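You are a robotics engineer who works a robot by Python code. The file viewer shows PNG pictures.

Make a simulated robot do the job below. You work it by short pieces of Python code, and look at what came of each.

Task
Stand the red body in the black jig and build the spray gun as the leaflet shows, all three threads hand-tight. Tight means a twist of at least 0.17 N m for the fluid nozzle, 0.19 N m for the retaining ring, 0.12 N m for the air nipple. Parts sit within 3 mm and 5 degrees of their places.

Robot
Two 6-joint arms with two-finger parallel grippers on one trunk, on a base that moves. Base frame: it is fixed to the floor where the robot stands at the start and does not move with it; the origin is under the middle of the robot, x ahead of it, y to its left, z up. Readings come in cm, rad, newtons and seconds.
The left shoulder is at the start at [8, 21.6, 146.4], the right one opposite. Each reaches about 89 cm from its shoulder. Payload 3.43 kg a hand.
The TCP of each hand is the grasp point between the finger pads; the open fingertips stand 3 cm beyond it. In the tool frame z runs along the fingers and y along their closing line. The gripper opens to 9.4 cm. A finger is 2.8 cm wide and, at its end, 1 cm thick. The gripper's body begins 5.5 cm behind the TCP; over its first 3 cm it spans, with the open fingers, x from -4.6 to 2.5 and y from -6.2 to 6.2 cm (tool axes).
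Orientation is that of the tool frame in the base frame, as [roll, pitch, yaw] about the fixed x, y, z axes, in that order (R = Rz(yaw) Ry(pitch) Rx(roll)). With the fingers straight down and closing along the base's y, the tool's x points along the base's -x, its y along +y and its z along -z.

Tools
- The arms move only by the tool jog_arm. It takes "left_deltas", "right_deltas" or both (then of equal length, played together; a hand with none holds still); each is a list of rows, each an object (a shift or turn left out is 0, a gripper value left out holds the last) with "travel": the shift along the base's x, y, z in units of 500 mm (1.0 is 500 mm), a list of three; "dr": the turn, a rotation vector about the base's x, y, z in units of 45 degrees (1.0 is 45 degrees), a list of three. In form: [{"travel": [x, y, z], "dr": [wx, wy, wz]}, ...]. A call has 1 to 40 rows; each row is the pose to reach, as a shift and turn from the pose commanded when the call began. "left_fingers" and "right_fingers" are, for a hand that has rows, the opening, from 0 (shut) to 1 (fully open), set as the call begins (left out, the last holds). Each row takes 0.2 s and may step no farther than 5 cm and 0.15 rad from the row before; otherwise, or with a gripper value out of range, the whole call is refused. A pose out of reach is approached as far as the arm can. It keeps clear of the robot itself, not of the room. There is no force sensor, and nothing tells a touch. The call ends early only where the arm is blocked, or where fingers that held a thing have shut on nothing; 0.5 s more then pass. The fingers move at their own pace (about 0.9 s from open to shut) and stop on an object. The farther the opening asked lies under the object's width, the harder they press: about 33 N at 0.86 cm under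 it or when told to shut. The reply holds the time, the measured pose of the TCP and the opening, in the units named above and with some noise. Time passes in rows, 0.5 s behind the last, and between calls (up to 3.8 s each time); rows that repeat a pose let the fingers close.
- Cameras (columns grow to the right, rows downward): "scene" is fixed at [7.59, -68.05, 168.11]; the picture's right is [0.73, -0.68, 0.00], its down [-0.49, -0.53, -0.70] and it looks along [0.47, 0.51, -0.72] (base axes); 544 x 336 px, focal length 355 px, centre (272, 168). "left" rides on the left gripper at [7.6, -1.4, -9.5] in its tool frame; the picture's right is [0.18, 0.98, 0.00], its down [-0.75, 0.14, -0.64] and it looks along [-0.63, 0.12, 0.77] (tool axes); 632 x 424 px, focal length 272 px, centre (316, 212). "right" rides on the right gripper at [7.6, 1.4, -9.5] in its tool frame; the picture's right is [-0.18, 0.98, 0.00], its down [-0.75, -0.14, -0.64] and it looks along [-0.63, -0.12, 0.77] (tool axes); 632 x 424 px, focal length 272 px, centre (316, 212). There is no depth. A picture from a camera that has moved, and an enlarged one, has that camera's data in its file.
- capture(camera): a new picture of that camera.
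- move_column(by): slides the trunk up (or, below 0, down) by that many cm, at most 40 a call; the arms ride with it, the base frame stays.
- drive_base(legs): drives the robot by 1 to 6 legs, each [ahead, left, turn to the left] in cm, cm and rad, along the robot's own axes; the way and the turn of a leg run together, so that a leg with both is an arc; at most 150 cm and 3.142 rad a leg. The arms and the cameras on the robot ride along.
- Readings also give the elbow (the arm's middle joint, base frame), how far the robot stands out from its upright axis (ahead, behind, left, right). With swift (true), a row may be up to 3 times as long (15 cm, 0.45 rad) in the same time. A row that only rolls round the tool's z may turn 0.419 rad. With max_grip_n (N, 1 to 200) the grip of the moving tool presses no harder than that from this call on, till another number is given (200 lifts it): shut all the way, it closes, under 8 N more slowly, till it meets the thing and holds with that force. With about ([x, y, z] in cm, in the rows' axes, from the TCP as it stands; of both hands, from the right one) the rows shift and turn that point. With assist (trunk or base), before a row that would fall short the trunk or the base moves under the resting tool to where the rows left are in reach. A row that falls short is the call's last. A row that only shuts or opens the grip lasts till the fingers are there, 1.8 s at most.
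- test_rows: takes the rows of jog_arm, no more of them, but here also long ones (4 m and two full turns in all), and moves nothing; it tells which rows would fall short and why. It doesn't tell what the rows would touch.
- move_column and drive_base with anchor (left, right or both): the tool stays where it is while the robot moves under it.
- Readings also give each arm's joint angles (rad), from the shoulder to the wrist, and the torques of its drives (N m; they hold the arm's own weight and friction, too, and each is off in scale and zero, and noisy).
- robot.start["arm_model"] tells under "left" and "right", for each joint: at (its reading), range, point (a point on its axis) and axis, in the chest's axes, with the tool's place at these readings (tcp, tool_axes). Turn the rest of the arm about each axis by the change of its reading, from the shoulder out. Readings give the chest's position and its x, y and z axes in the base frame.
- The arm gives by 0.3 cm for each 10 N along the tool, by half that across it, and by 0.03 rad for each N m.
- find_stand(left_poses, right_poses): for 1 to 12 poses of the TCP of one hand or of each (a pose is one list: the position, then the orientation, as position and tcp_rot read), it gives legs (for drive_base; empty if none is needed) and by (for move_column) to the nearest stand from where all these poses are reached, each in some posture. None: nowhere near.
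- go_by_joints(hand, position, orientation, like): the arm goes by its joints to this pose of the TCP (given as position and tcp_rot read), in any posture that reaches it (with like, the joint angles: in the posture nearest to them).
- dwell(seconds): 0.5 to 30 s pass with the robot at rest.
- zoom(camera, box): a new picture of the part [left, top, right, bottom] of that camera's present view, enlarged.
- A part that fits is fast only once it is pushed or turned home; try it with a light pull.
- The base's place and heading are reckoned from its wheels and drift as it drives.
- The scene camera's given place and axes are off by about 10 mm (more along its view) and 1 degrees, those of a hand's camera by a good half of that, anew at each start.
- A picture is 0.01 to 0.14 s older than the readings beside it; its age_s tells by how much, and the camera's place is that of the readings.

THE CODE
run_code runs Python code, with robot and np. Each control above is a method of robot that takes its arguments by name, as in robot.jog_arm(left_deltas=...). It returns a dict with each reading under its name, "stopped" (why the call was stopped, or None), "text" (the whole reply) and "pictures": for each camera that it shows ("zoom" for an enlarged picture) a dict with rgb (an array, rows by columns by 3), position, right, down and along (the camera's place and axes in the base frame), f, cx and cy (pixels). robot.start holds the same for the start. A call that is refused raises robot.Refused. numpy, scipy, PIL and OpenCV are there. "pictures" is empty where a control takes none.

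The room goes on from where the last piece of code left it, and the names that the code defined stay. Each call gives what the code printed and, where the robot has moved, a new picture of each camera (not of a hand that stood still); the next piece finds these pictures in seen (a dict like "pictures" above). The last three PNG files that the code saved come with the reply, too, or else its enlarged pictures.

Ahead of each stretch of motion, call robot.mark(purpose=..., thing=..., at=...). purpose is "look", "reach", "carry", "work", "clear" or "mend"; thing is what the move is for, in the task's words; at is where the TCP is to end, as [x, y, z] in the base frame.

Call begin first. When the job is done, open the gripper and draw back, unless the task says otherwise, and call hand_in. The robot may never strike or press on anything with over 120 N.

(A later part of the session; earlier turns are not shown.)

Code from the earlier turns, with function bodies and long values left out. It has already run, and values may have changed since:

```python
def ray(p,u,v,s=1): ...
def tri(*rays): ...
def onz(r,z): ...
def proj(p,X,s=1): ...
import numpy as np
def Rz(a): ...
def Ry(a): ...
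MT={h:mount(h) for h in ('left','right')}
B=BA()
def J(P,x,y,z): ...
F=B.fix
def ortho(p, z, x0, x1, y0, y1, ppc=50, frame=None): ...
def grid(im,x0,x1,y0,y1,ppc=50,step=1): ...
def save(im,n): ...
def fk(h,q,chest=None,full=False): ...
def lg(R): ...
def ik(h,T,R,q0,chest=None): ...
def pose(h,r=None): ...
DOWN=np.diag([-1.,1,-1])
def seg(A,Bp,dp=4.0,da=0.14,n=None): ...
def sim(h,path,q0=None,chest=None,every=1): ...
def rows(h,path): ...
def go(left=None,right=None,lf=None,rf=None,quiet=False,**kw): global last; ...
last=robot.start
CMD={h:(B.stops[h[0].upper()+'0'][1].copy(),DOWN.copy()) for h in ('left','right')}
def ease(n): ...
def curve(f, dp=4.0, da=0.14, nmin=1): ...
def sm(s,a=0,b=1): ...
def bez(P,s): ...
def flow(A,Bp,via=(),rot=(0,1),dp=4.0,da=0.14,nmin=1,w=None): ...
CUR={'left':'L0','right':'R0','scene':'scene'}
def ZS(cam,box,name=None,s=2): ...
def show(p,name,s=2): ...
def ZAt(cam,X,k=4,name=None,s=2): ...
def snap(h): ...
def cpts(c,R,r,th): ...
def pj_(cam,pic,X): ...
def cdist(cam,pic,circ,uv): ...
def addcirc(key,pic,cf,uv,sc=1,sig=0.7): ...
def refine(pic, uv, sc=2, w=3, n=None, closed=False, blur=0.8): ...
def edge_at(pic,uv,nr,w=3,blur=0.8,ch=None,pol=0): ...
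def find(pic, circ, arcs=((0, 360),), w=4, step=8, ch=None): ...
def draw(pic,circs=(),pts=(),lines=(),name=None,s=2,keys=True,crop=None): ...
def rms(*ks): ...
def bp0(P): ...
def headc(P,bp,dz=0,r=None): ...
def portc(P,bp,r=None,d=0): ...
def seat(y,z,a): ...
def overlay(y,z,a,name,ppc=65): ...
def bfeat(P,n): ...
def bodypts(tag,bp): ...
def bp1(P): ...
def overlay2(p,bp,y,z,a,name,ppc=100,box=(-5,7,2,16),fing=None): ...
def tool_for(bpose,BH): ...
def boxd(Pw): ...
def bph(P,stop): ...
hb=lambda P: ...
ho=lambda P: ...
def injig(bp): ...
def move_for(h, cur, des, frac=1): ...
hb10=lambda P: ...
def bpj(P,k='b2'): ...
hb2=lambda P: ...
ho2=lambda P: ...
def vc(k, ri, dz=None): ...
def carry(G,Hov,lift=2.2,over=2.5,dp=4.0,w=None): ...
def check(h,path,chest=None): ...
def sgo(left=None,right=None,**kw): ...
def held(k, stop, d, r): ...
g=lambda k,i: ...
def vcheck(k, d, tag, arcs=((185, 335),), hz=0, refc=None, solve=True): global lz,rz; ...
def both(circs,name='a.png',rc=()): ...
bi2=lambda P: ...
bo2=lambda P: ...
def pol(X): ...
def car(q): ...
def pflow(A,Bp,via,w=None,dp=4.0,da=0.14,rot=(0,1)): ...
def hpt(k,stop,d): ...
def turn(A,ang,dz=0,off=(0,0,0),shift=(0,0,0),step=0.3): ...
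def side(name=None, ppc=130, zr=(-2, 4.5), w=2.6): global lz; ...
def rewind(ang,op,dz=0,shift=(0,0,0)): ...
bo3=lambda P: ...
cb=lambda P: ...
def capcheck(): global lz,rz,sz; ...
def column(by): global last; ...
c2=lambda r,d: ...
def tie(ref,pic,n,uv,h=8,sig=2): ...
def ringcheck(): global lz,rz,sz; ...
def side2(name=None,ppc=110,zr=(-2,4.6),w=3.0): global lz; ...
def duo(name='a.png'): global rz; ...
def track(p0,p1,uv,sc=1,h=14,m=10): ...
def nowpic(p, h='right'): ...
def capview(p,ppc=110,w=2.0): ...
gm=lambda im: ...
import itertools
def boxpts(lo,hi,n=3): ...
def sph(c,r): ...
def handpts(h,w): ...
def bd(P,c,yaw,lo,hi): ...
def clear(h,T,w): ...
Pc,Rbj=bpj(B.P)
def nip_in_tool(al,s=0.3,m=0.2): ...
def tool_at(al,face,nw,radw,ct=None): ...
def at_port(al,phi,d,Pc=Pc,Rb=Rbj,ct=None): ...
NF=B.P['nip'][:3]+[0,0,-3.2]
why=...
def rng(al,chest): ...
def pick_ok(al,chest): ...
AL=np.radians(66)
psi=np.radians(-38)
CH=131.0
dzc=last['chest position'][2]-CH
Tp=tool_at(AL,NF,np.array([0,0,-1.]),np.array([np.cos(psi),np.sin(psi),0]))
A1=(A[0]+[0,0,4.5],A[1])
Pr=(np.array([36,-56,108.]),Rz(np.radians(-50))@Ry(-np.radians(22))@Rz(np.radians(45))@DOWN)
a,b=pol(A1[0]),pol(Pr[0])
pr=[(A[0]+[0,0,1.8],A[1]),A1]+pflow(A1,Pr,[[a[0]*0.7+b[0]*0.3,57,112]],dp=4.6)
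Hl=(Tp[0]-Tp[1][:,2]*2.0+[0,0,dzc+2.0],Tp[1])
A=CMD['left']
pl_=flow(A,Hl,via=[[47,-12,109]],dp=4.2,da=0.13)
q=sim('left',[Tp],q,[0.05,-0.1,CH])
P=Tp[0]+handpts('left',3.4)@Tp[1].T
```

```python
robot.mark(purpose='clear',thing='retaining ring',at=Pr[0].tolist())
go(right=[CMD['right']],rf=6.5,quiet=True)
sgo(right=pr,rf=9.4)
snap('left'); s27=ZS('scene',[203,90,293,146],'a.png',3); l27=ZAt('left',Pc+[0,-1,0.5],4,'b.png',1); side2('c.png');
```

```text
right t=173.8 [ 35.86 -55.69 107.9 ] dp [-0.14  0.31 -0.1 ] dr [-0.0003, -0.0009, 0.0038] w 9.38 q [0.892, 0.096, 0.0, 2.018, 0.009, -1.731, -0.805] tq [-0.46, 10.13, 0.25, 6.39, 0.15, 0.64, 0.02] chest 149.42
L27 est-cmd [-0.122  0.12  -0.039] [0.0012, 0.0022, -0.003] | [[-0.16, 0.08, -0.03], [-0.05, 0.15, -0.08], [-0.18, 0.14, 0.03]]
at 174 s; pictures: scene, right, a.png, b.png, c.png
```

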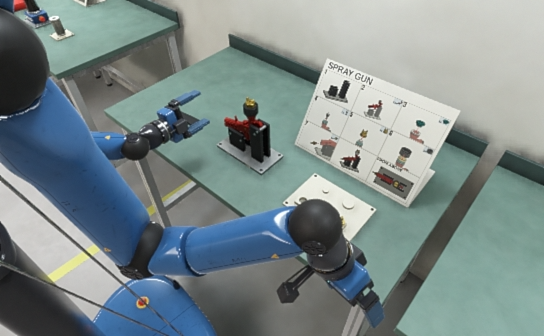

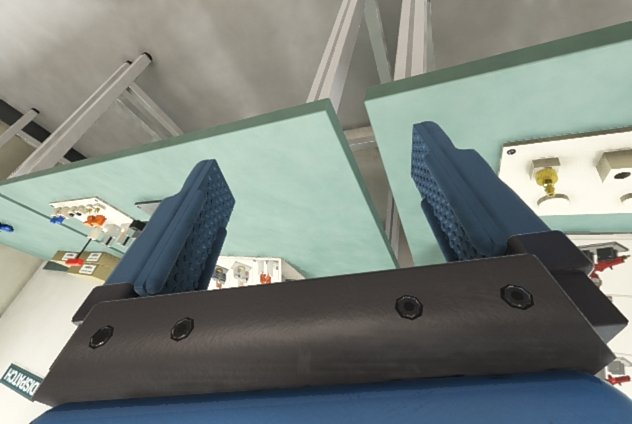

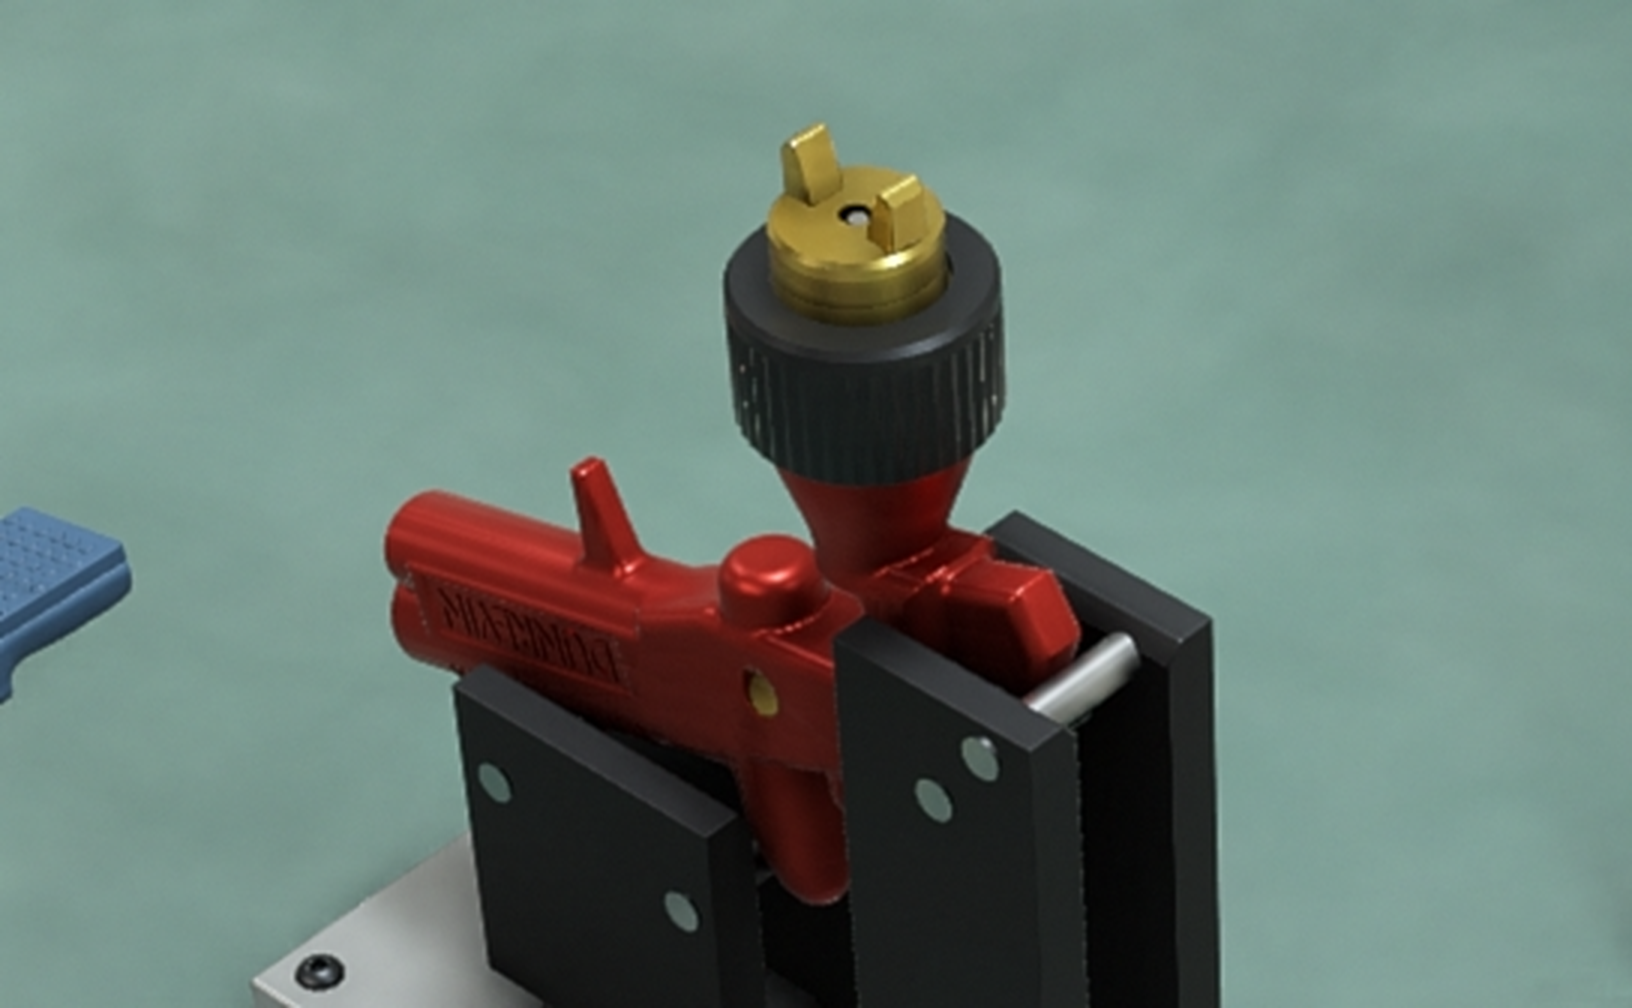

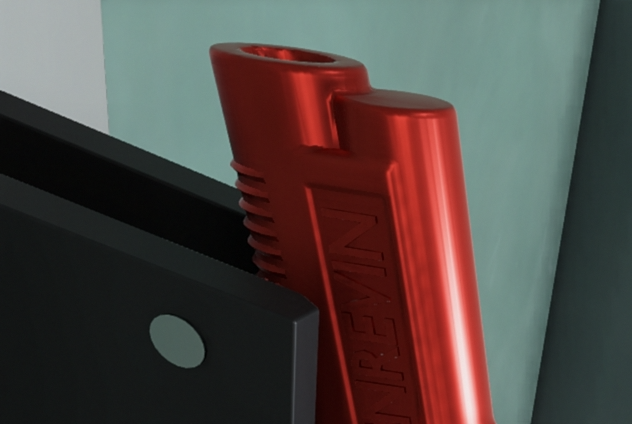

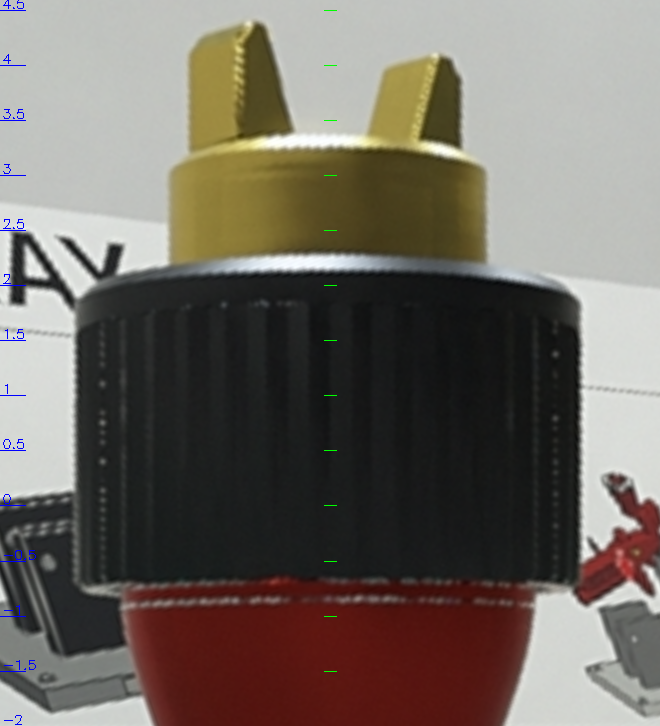

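```python
import inspect
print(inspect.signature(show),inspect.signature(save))
s30=ZS('scene',[0,0,544,336],'a.png',2)
s31=ZAt('scene',NF+[0,0,1],6,'b.png',2)
print(NF,B.P['nip'])
for T in pl_: print(T[0],T[1][:,2])
print(last['chest position'],check('left',pl_))
print({k:v for k,v in last.items() if k not in('pictures','text')})
```

```text
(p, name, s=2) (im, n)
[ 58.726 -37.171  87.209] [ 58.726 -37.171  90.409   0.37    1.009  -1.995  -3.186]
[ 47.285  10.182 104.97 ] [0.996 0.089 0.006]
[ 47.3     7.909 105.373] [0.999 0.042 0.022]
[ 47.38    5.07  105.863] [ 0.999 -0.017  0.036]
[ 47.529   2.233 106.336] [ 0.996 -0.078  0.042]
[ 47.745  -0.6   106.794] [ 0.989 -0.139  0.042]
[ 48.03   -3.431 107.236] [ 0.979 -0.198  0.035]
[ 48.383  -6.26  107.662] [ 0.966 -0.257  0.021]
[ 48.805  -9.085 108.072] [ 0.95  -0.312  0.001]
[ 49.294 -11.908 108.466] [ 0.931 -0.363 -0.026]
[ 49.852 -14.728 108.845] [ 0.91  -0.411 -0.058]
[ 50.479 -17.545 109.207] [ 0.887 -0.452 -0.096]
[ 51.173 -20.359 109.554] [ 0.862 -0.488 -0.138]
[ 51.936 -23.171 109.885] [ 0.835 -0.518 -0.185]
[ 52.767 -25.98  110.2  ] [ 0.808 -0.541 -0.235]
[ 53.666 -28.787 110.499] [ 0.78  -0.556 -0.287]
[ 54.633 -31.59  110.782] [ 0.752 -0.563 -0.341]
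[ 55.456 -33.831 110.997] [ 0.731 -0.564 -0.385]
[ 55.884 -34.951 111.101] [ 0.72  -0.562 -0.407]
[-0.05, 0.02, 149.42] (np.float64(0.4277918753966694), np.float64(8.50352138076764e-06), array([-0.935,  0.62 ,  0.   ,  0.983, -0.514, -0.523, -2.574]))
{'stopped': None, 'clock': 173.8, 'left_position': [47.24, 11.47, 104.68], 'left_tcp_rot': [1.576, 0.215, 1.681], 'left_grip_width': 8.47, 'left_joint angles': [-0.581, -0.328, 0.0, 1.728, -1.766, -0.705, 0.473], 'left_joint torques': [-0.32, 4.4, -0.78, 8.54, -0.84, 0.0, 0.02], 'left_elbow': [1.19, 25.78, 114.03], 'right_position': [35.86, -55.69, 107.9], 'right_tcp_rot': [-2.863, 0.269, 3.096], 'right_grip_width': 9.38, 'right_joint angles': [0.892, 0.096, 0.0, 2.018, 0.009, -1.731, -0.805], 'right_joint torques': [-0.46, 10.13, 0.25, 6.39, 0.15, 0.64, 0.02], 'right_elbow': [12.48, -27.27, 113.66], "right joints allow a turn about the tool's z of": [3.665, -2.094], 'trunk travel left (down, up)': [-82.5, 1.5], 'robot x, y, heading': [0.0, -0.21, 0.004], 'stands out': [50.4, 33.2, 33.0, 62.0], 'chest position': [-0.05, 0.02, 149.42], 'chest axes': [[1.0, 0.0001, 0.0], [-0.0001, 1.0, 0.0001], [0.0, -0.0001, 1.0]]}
at 174 s; pictures: a.png, b.png
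```

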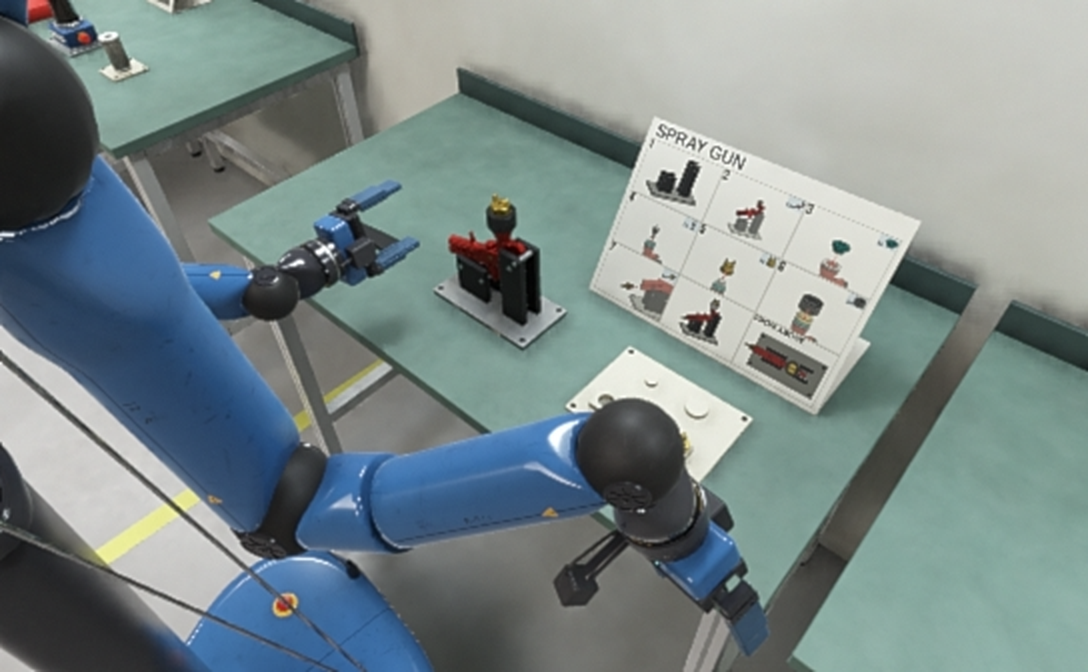

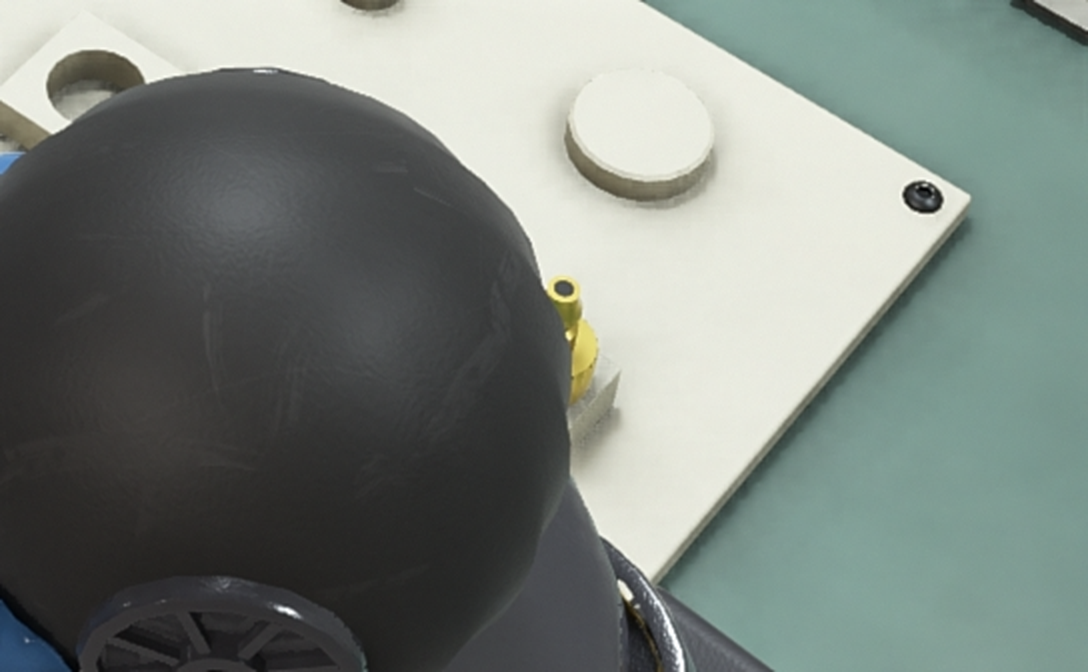

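```python
robot.mark(purpose='reach',thing='air nipple',at=Tp[0].round(1).tolist())
sgo(left=pl_,lf=3.4)
n0=snap('left')
n0z=ZAt('left',NF+[0,0,1],4,'a.png',2)
print(proj(F(n0),NF))
```

```text
left t=177.8 [ 56.   -34.85 110.92] dp [ 0.116  0.101 -0.181] dr [-0.0029, 0.0034, 0.0006] w 3.42 q [-0.934, 0.616, 0.0, 0.984, -0.508, -0.522, -2.576] tq [-0.34, 23.21, -0.86, 9.28, -0.26, 0.94, 0.01] chest 149.42
L28 est-cmd [ 0.125  0.101 -0.21 ] [-0.0014, 0.0044, -0.0003] | [[0.21, 0.09, -0.21], [0.12, 0.1, -0.18], [-0.02, 0.12, -0.26]]
[[289.822 266.453]]
at 178 s; pictures: scene, left, a.png
```

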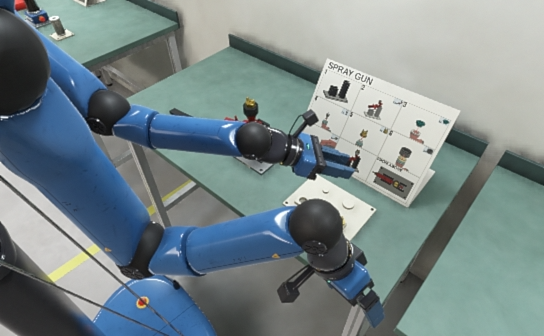

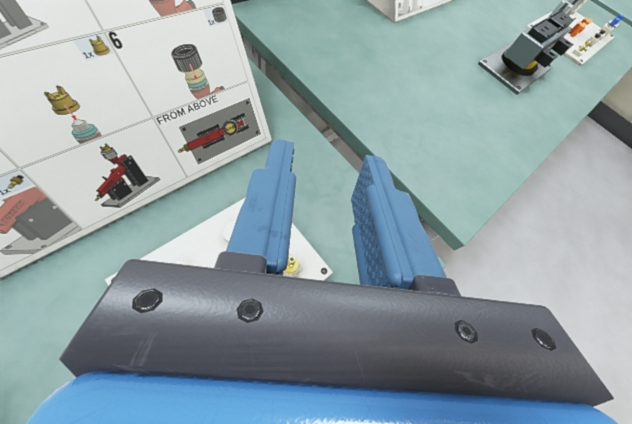

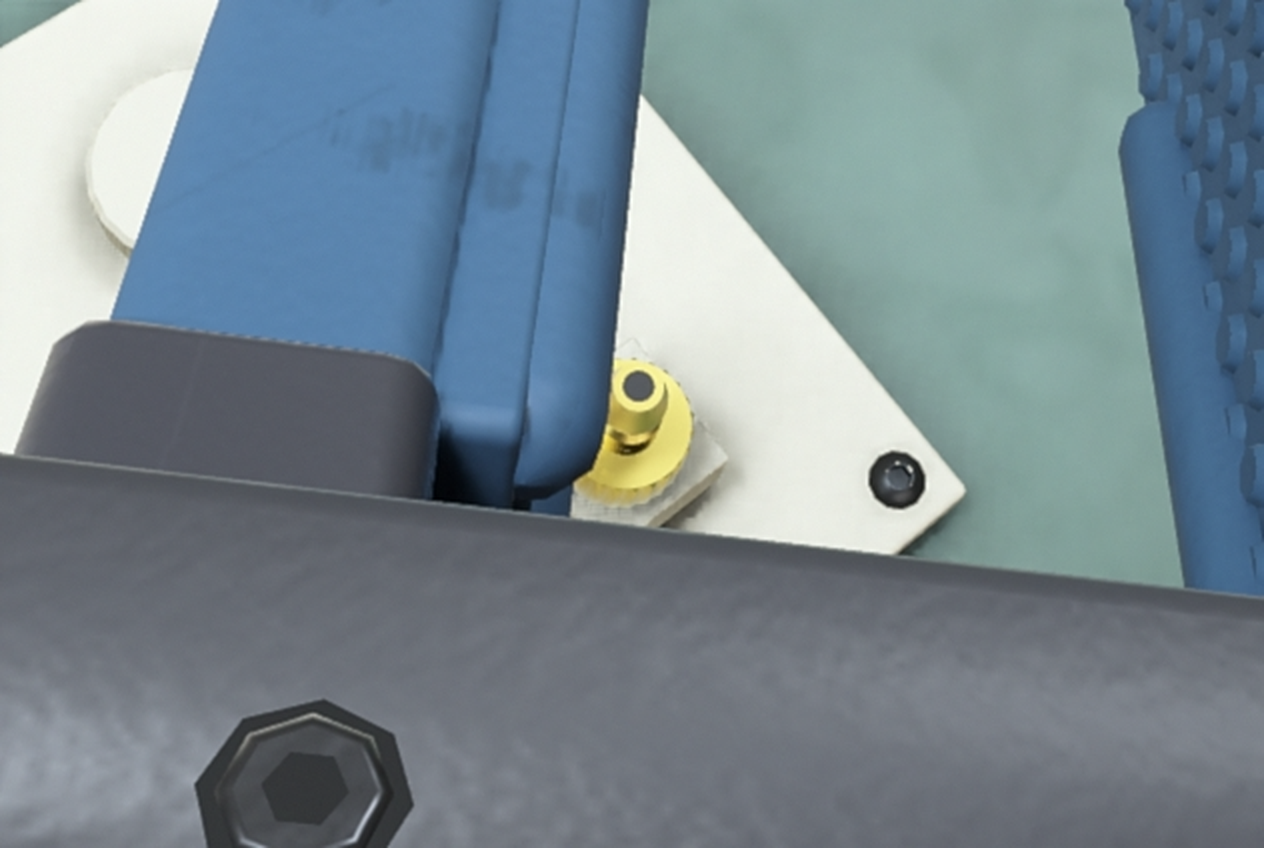

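```python
draw(n0z,[vc('nip',3)(B.P),vc('nip',4,5)(B.P),vc('nip',4,6)(B.P)],name='a.png')
print(last['left_elbow'],last['right_elbow'])
print('wrist approx',CMD['left'][0]-CMD['left'][1][:,2]*25-[0,0,18.4])
P=CMD['right'][0]+handpts('right',9.4)@CMD['right'][1].T; print(P.min(0),P.max(0))
lf_=ZS('left',[0,150,130,270],'b.png',2)
sc=F(s30)
for u,v in [(210,217),(420,378),(610,527)]: print(onz(s30,u,v,85.08,2) if 0 else None)
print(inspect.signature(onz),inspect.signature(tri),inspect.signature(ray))
```

```text
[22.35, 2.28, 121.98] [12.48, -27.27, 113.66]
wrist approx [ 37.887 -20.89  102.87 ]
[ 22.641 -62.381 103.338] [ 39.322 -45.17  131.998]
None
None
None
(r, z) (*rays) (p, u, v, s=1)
at 178 s; pictures: a.png, b.png
```

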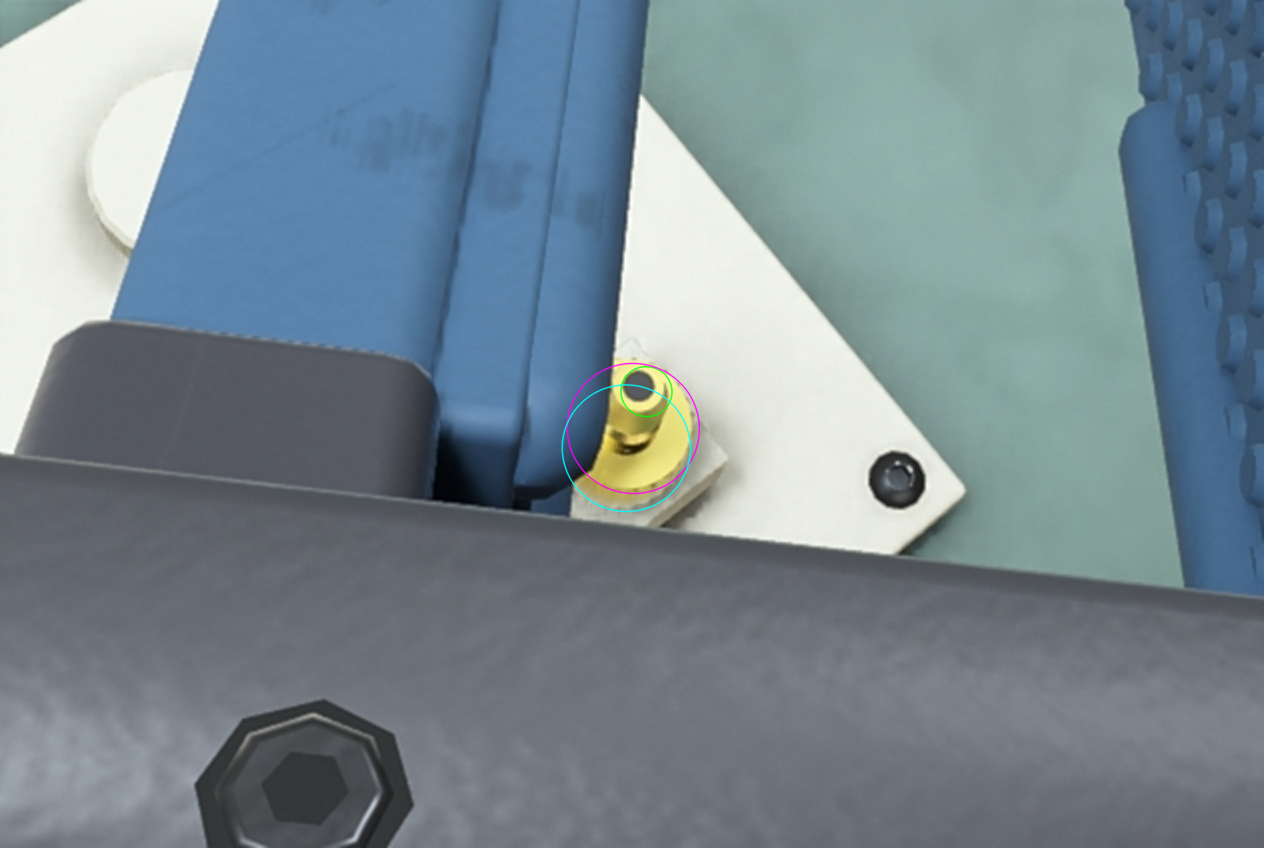

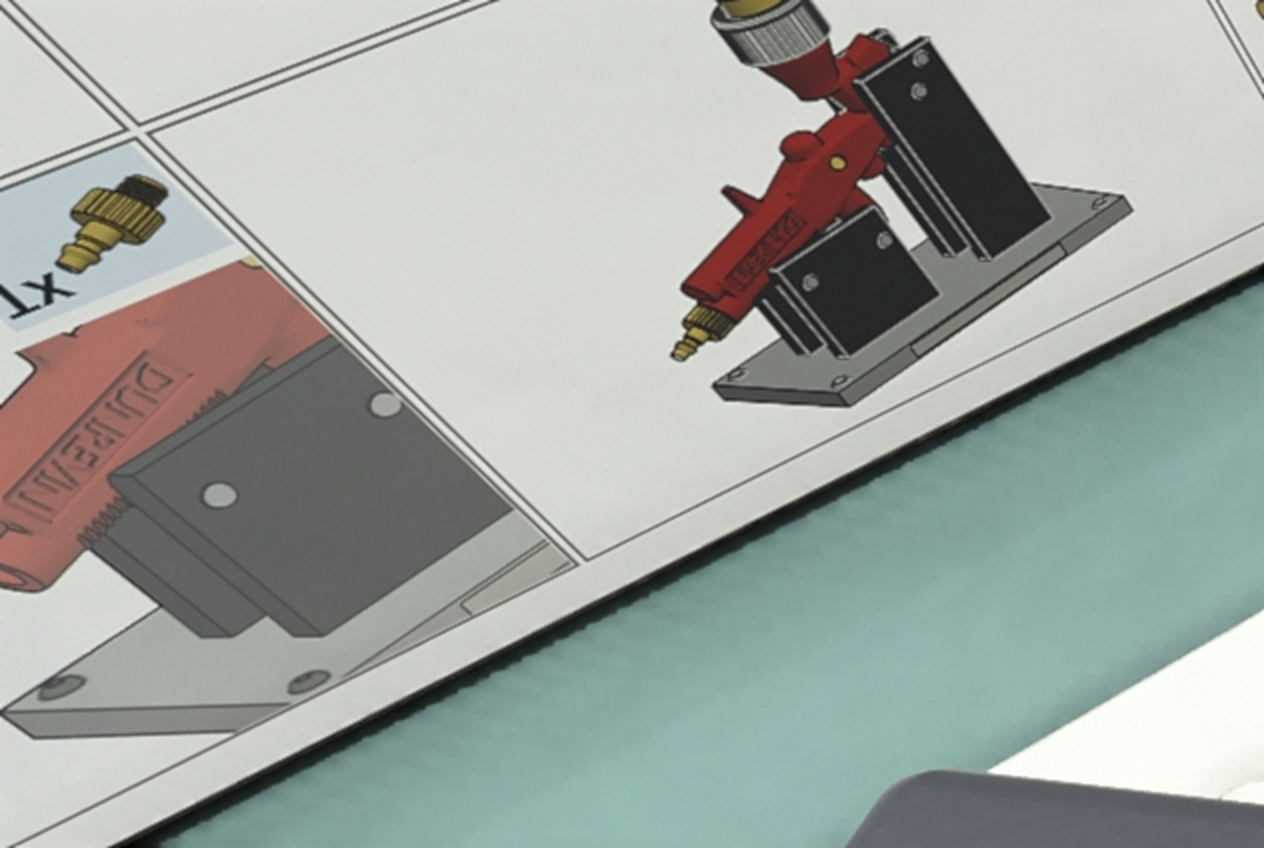

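```python
for u,v in [(210,217),(420,378),(610,527),(795,560),(745,650),(1005,312)]: print(onz(ray(F(s30),u,v,2),85.08))
print(onz(ray(F(n0),460,249),85.08),onz(ray(F(n0),300,110),85.08),onz(ray(F(n0),590,105),85.08))
low=P[P[:,2]<107]; print(low.min(0),low.max(0))
```

```text
[34.663 61.383 85.08 ]
[40.685 -0.807 85.08 ]
[ 43.934 -38.227  85.08 ]
[ 57.497 -56.837  85.08 ]
[ 44.09  -59.268  85.08 ]
[120.375 -55.088  85.08 ]
[ 47.783 -61.701  85.08 ] [ 82.59 -54.06  85.08] [  55.335 -121.488   85.08 ]
[ 34.689 -62.314 103.338] [ 38.756 -50.197 106.967]
at 178 s; pictures: none, as the robot has not moved
```

```python
column(-18.4)
n1=snap('left')
n1z=ZAt('left',NF+[0,0,1.5],4,None,2)
draw(n1z,[vc('nip',3)(B.P),vc('nip',4,5)(B.P),vc('nip',4,6)(B.P)],name='a.png')
show(n1,'b.png',2)
s32=ZAt('scene',NF+[0,0,1],5,'c.png',2)
```

```text
left [ 0.036 -0.049 -0.091]
right [-0.18  0.47 -0.06]
chest 149.42 [-0.04, 0.01, 130.97] None 180.6
L29 est-cmd [-0.007 -0.007 -0.106] [0.0031, -0.0008, -0.0] | [[-0.05, -0.01, -0.1], [0.04, -0.05, -0.09], [-0.0, 0.08, -0.16]]
at 181 s; pictures: scene, right, left, a.png, b.png, c.png
```

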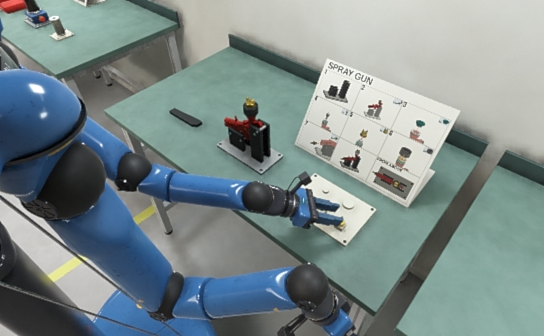

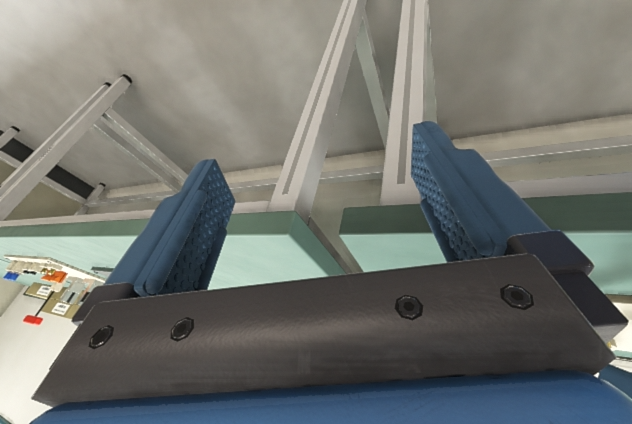

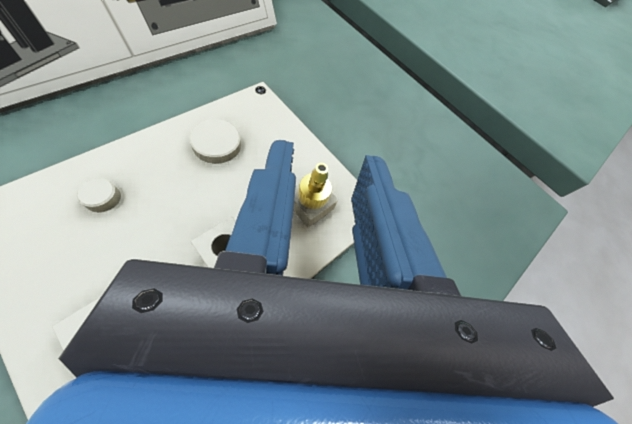

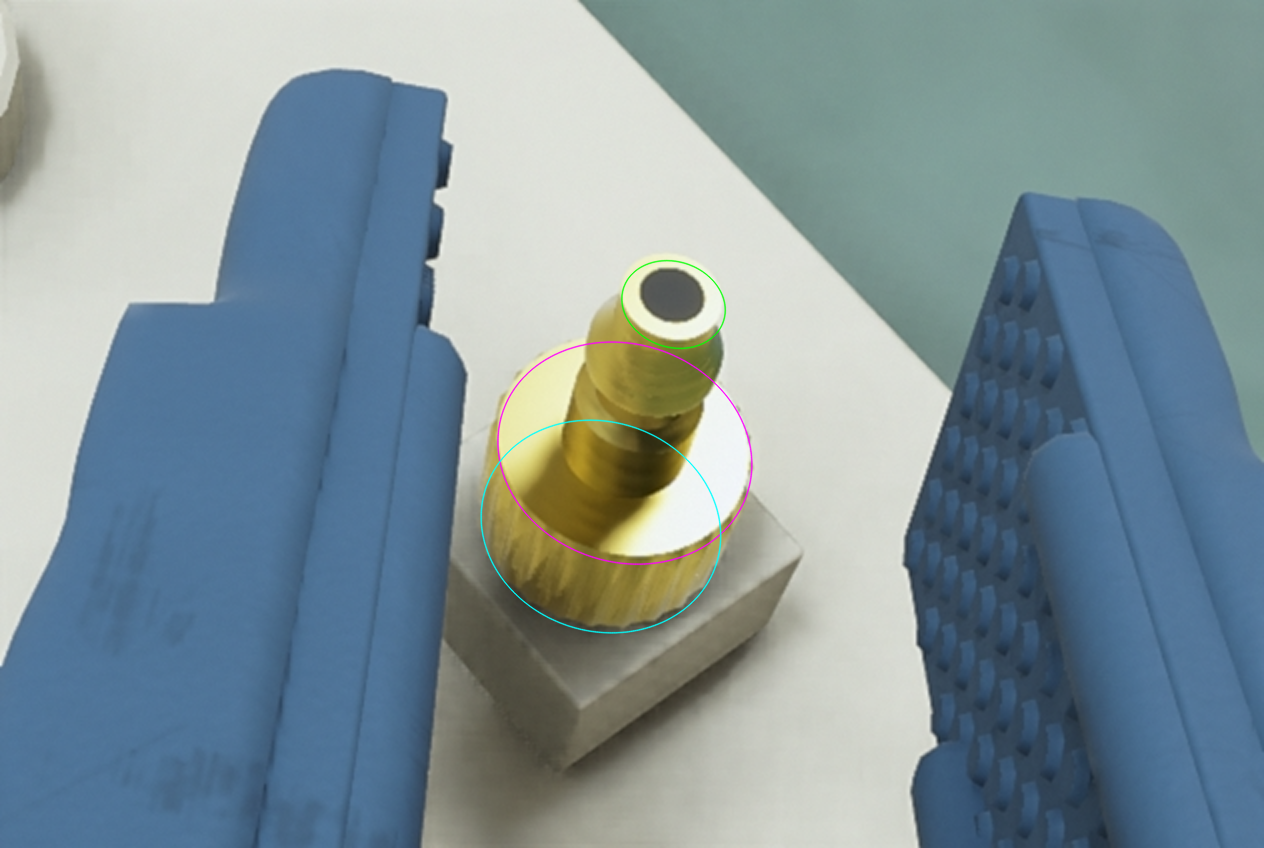

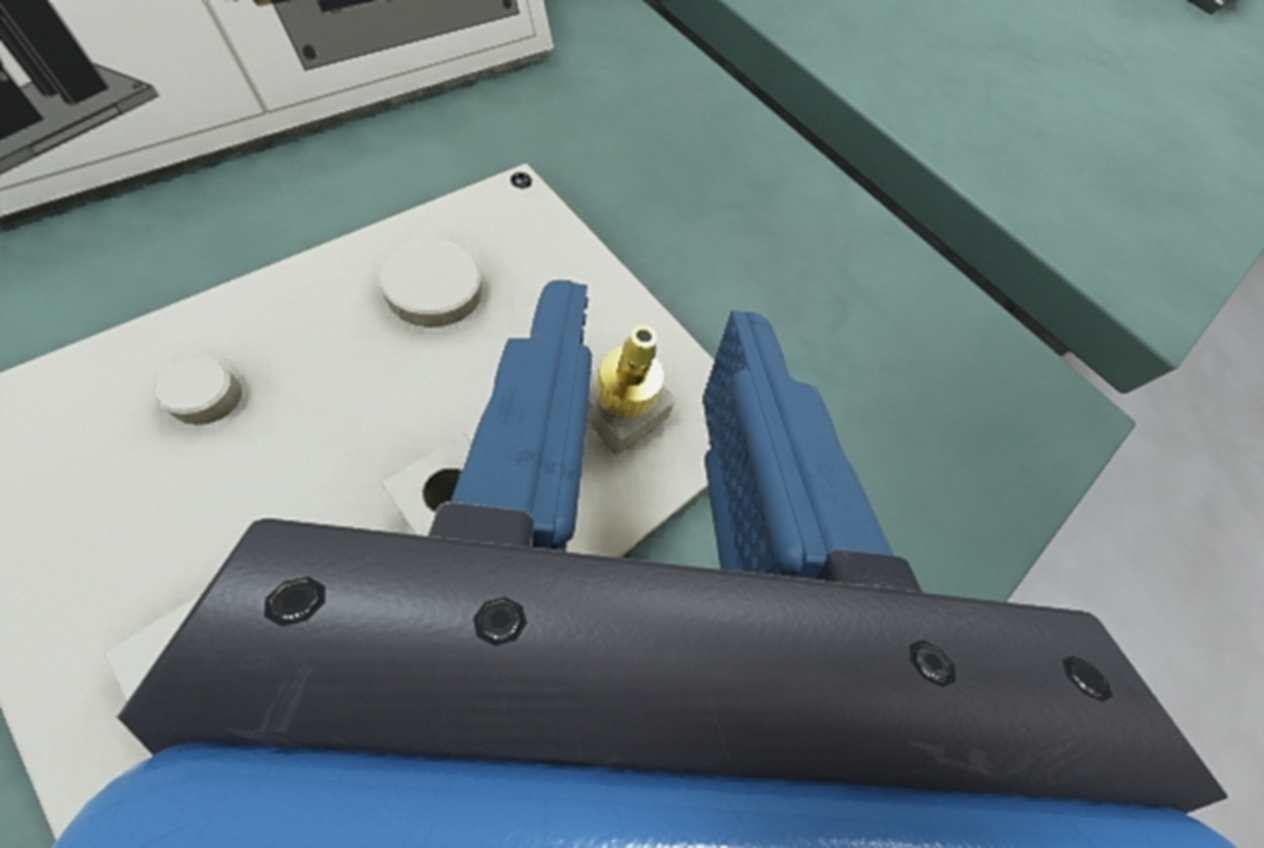

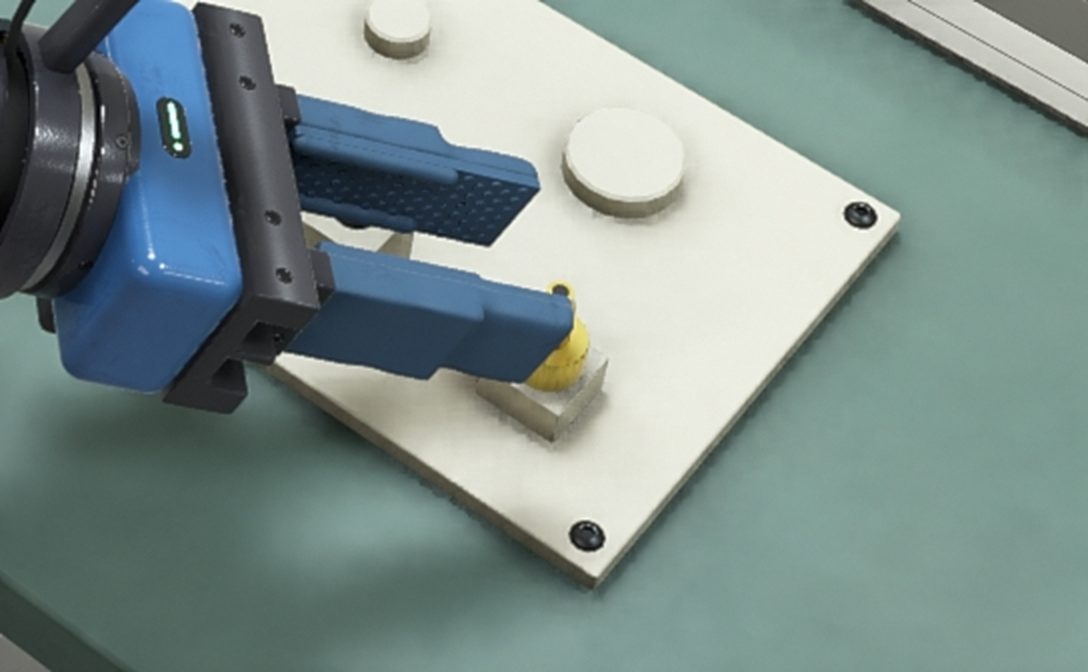

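```python
def intool(pic,u,v,s,stop,y):
    t,R=B.tool(B.P,stop); o,d=ray(F(pic),u,v,s); o=R.T@(o-t); d=R.T@d; return o+d*(y-o[1])/d[1]
w=3.42
for yy in (w/2,w/2+0.08):
    print('left cam',intool(n1z,1023,195,2,'L29',yy),intool(n1z,905,540,2,'L29',yy),intool(n1z,446,94,2,'L29',-yy))
    print('scene',intool(s32,540,186,2,'L29',-yy),intool(s32,491,245,2,'L29',-yy),intool(s32,298,221,2,'L29',-yy))
t,R=B.tool(B.P,'L29')
# nipple from bore centre
r1=ray(F(n1z),672,295,2,); r0=ray(F(n0z),638,386,2); rs=ray(F(s32),560,291,2)
print(tri(r1,r0),tri(r1,rs),tri(r1,r0,rs),onz(r1,90.41))
print(nip_in_tool(AL), R.T@(NF-t))
```

```text
left cam [1.459 1.71  2.68 ] [-1.194  1.71   2.715] [-11.376  -1.71   29.586]
scene [ 1.51  -1.71   2.749] [-1.173 -1.71   2.823] [-1.861 -1.71  -2.778]
left cam [1.331 1.79  2.948] [-1.382  1.79   2.983] [ 1.662 -1.79   2.263]
scene [ 1.426 -1.79   2.82 ] [-1.262 -1.79   2.894] [-1.951 -1.79  -2.715]
(array([ 58.796, -37.129,  90.479]), [0.05309770696081429, 0.05309770696081272]) (array([ 58.753, -37.177,  90.442]), [0.01947018099608119, 0.01947018099607776]) (array([ 58.806, -37.157,  90.391]), [0.053330944212053, 0.06274046668367012, 0.035875156676072585]) [ 58.79  -37.204  90.41 ]
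(array([-1.705,  0.   ,  2.707]), array([-0.914,  0.   ,  0.407]), array([0.407, 0.   , 0.914])) [-3.446  0.006  5.491]
at 181 s; pictures: none, as the robot has not moved
```

```python
NF2=NF+np.array([0.06,-0.03,0])
Tg=(Tp[0]+np.array([0.06,-0.03,0.12]),Tp[1])
pth=flow(CMD['left'],Tg,nmin=4)
print(check('left',pth))
sgo(left=pth)
n2=snap('left')
n2z=ZAt('left',NF+[0,0,1.5],4,None,2)
draw(n2z,[vc('nip',3)(B.P),vc('nip',4,5)(B.P),vc('nip',4,6)(B.P)],name='a.png')
s33=ZAt('scene',NF+[0,0,1],6,'c.png',2)
t,R=B.tool(B.P,CUR['left']); print(R.T@(NF2-t))
```

```text
(np.float64(0.44820802601740484), np.float64(1.4136652063559056e-06), array([-0.926,  0.724,  0.   ,  0.71 , -0.698, -0.379, -2.371]))
left t=181.8 [ 57.54 -35.96  89.82] dp [ 0.156  0.146 -0.168] dr [0.0024, -0.002, -0.0008] w 3.42 q [-0.925, 0.721, 0.0, 0.71, -0.702, -0.375, -2.37] tq [-0.14, 24.62, -0.67, 8.91, -0.27, 0.84, 0.02] chest 130.97
L30 est-cmd [ 0.148  0.14  -0.163] [0.0028, -0.002, -0.001] | [[0.19, 0.16, -0.15], [0.16, 0.15, -0.17], [0.04, 0.1, -0.18]]
[-1.676  0.209  2.662]
at 182 s; pictures: scene, left, a.png, c.png
```

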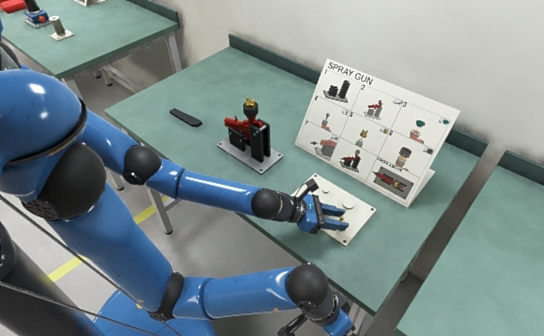

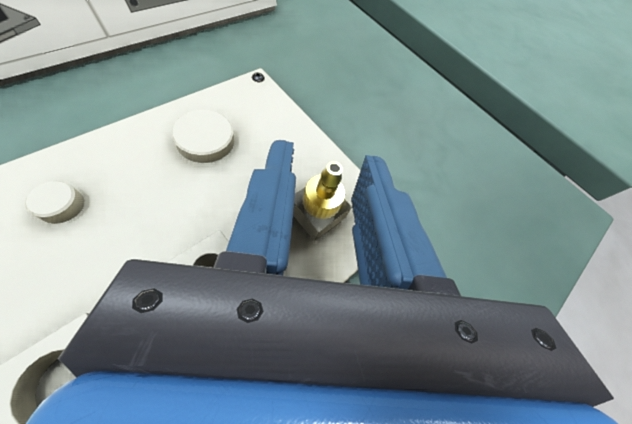

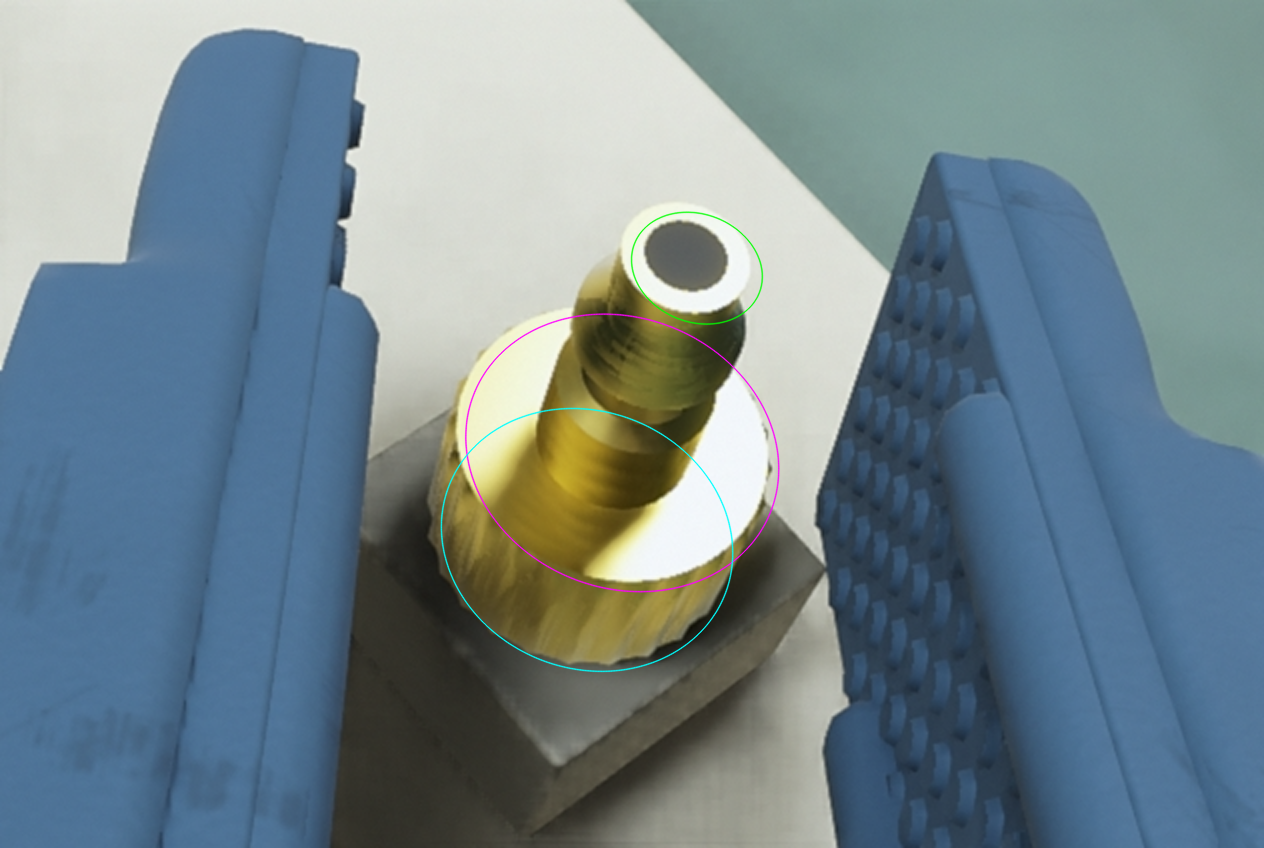

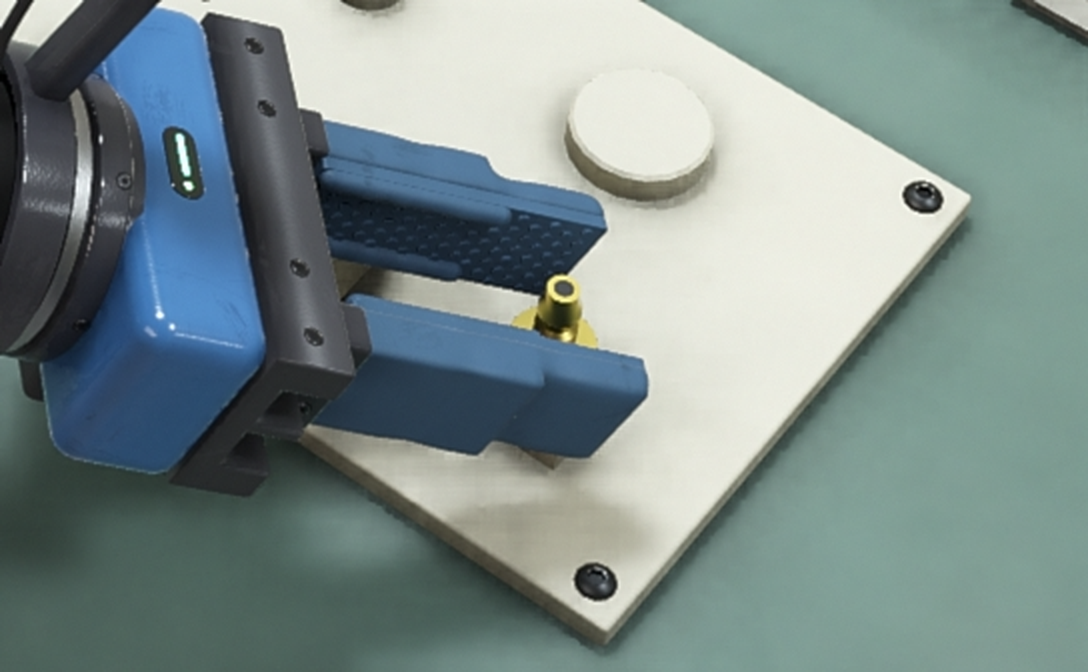

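```python
Tg2=(CMD['left'][0]+CMD['left'][1][:,1]*0.09,CMD['left'][1])
sgo(left=[Tg2]*4,lf=0,max_grip_n=20)
n3=snap('left')
n3z=ZAt('left',NF+[0,0,1.5],5,None,2)
draw(n3z,[vc('nip',3)(B.P),vc('nip',4,5)(B.P),vc('nip',4,6)(B.P)],name='a.png')
s34=ZAt('scene',NF+[0,0,1],6,'c.png',2)
t,R=B.tool(B.P,CUR['left']); print(R.T@(NF2-t))
```

```text
left t=183.3 [ 57.4  -36.16  89.75] dp [ 0.071  0.016 -0.238] dr [0.0036, -0.0004, -0.0018] w 1.97 q [-0.927, 0.726, 0.0, 0.698, -0.714, -0.374, -2.356] tq [-0.26, 25.83, -0.83, 9.13, -0.35, 0.92, 0.02] chest 130.97
L31 est-cmd [ 0.107  0.044 -0.221] [0.0038, -0.0006, -0.0005] | [[0.18, 0.05, -0.16], [0.07, 0.02, -0.24], [0.04, 0.09, -0.31]]
[-1.631  0.018  2.617]
at 183 s; pictures: scene, left, a.png, c.png
```

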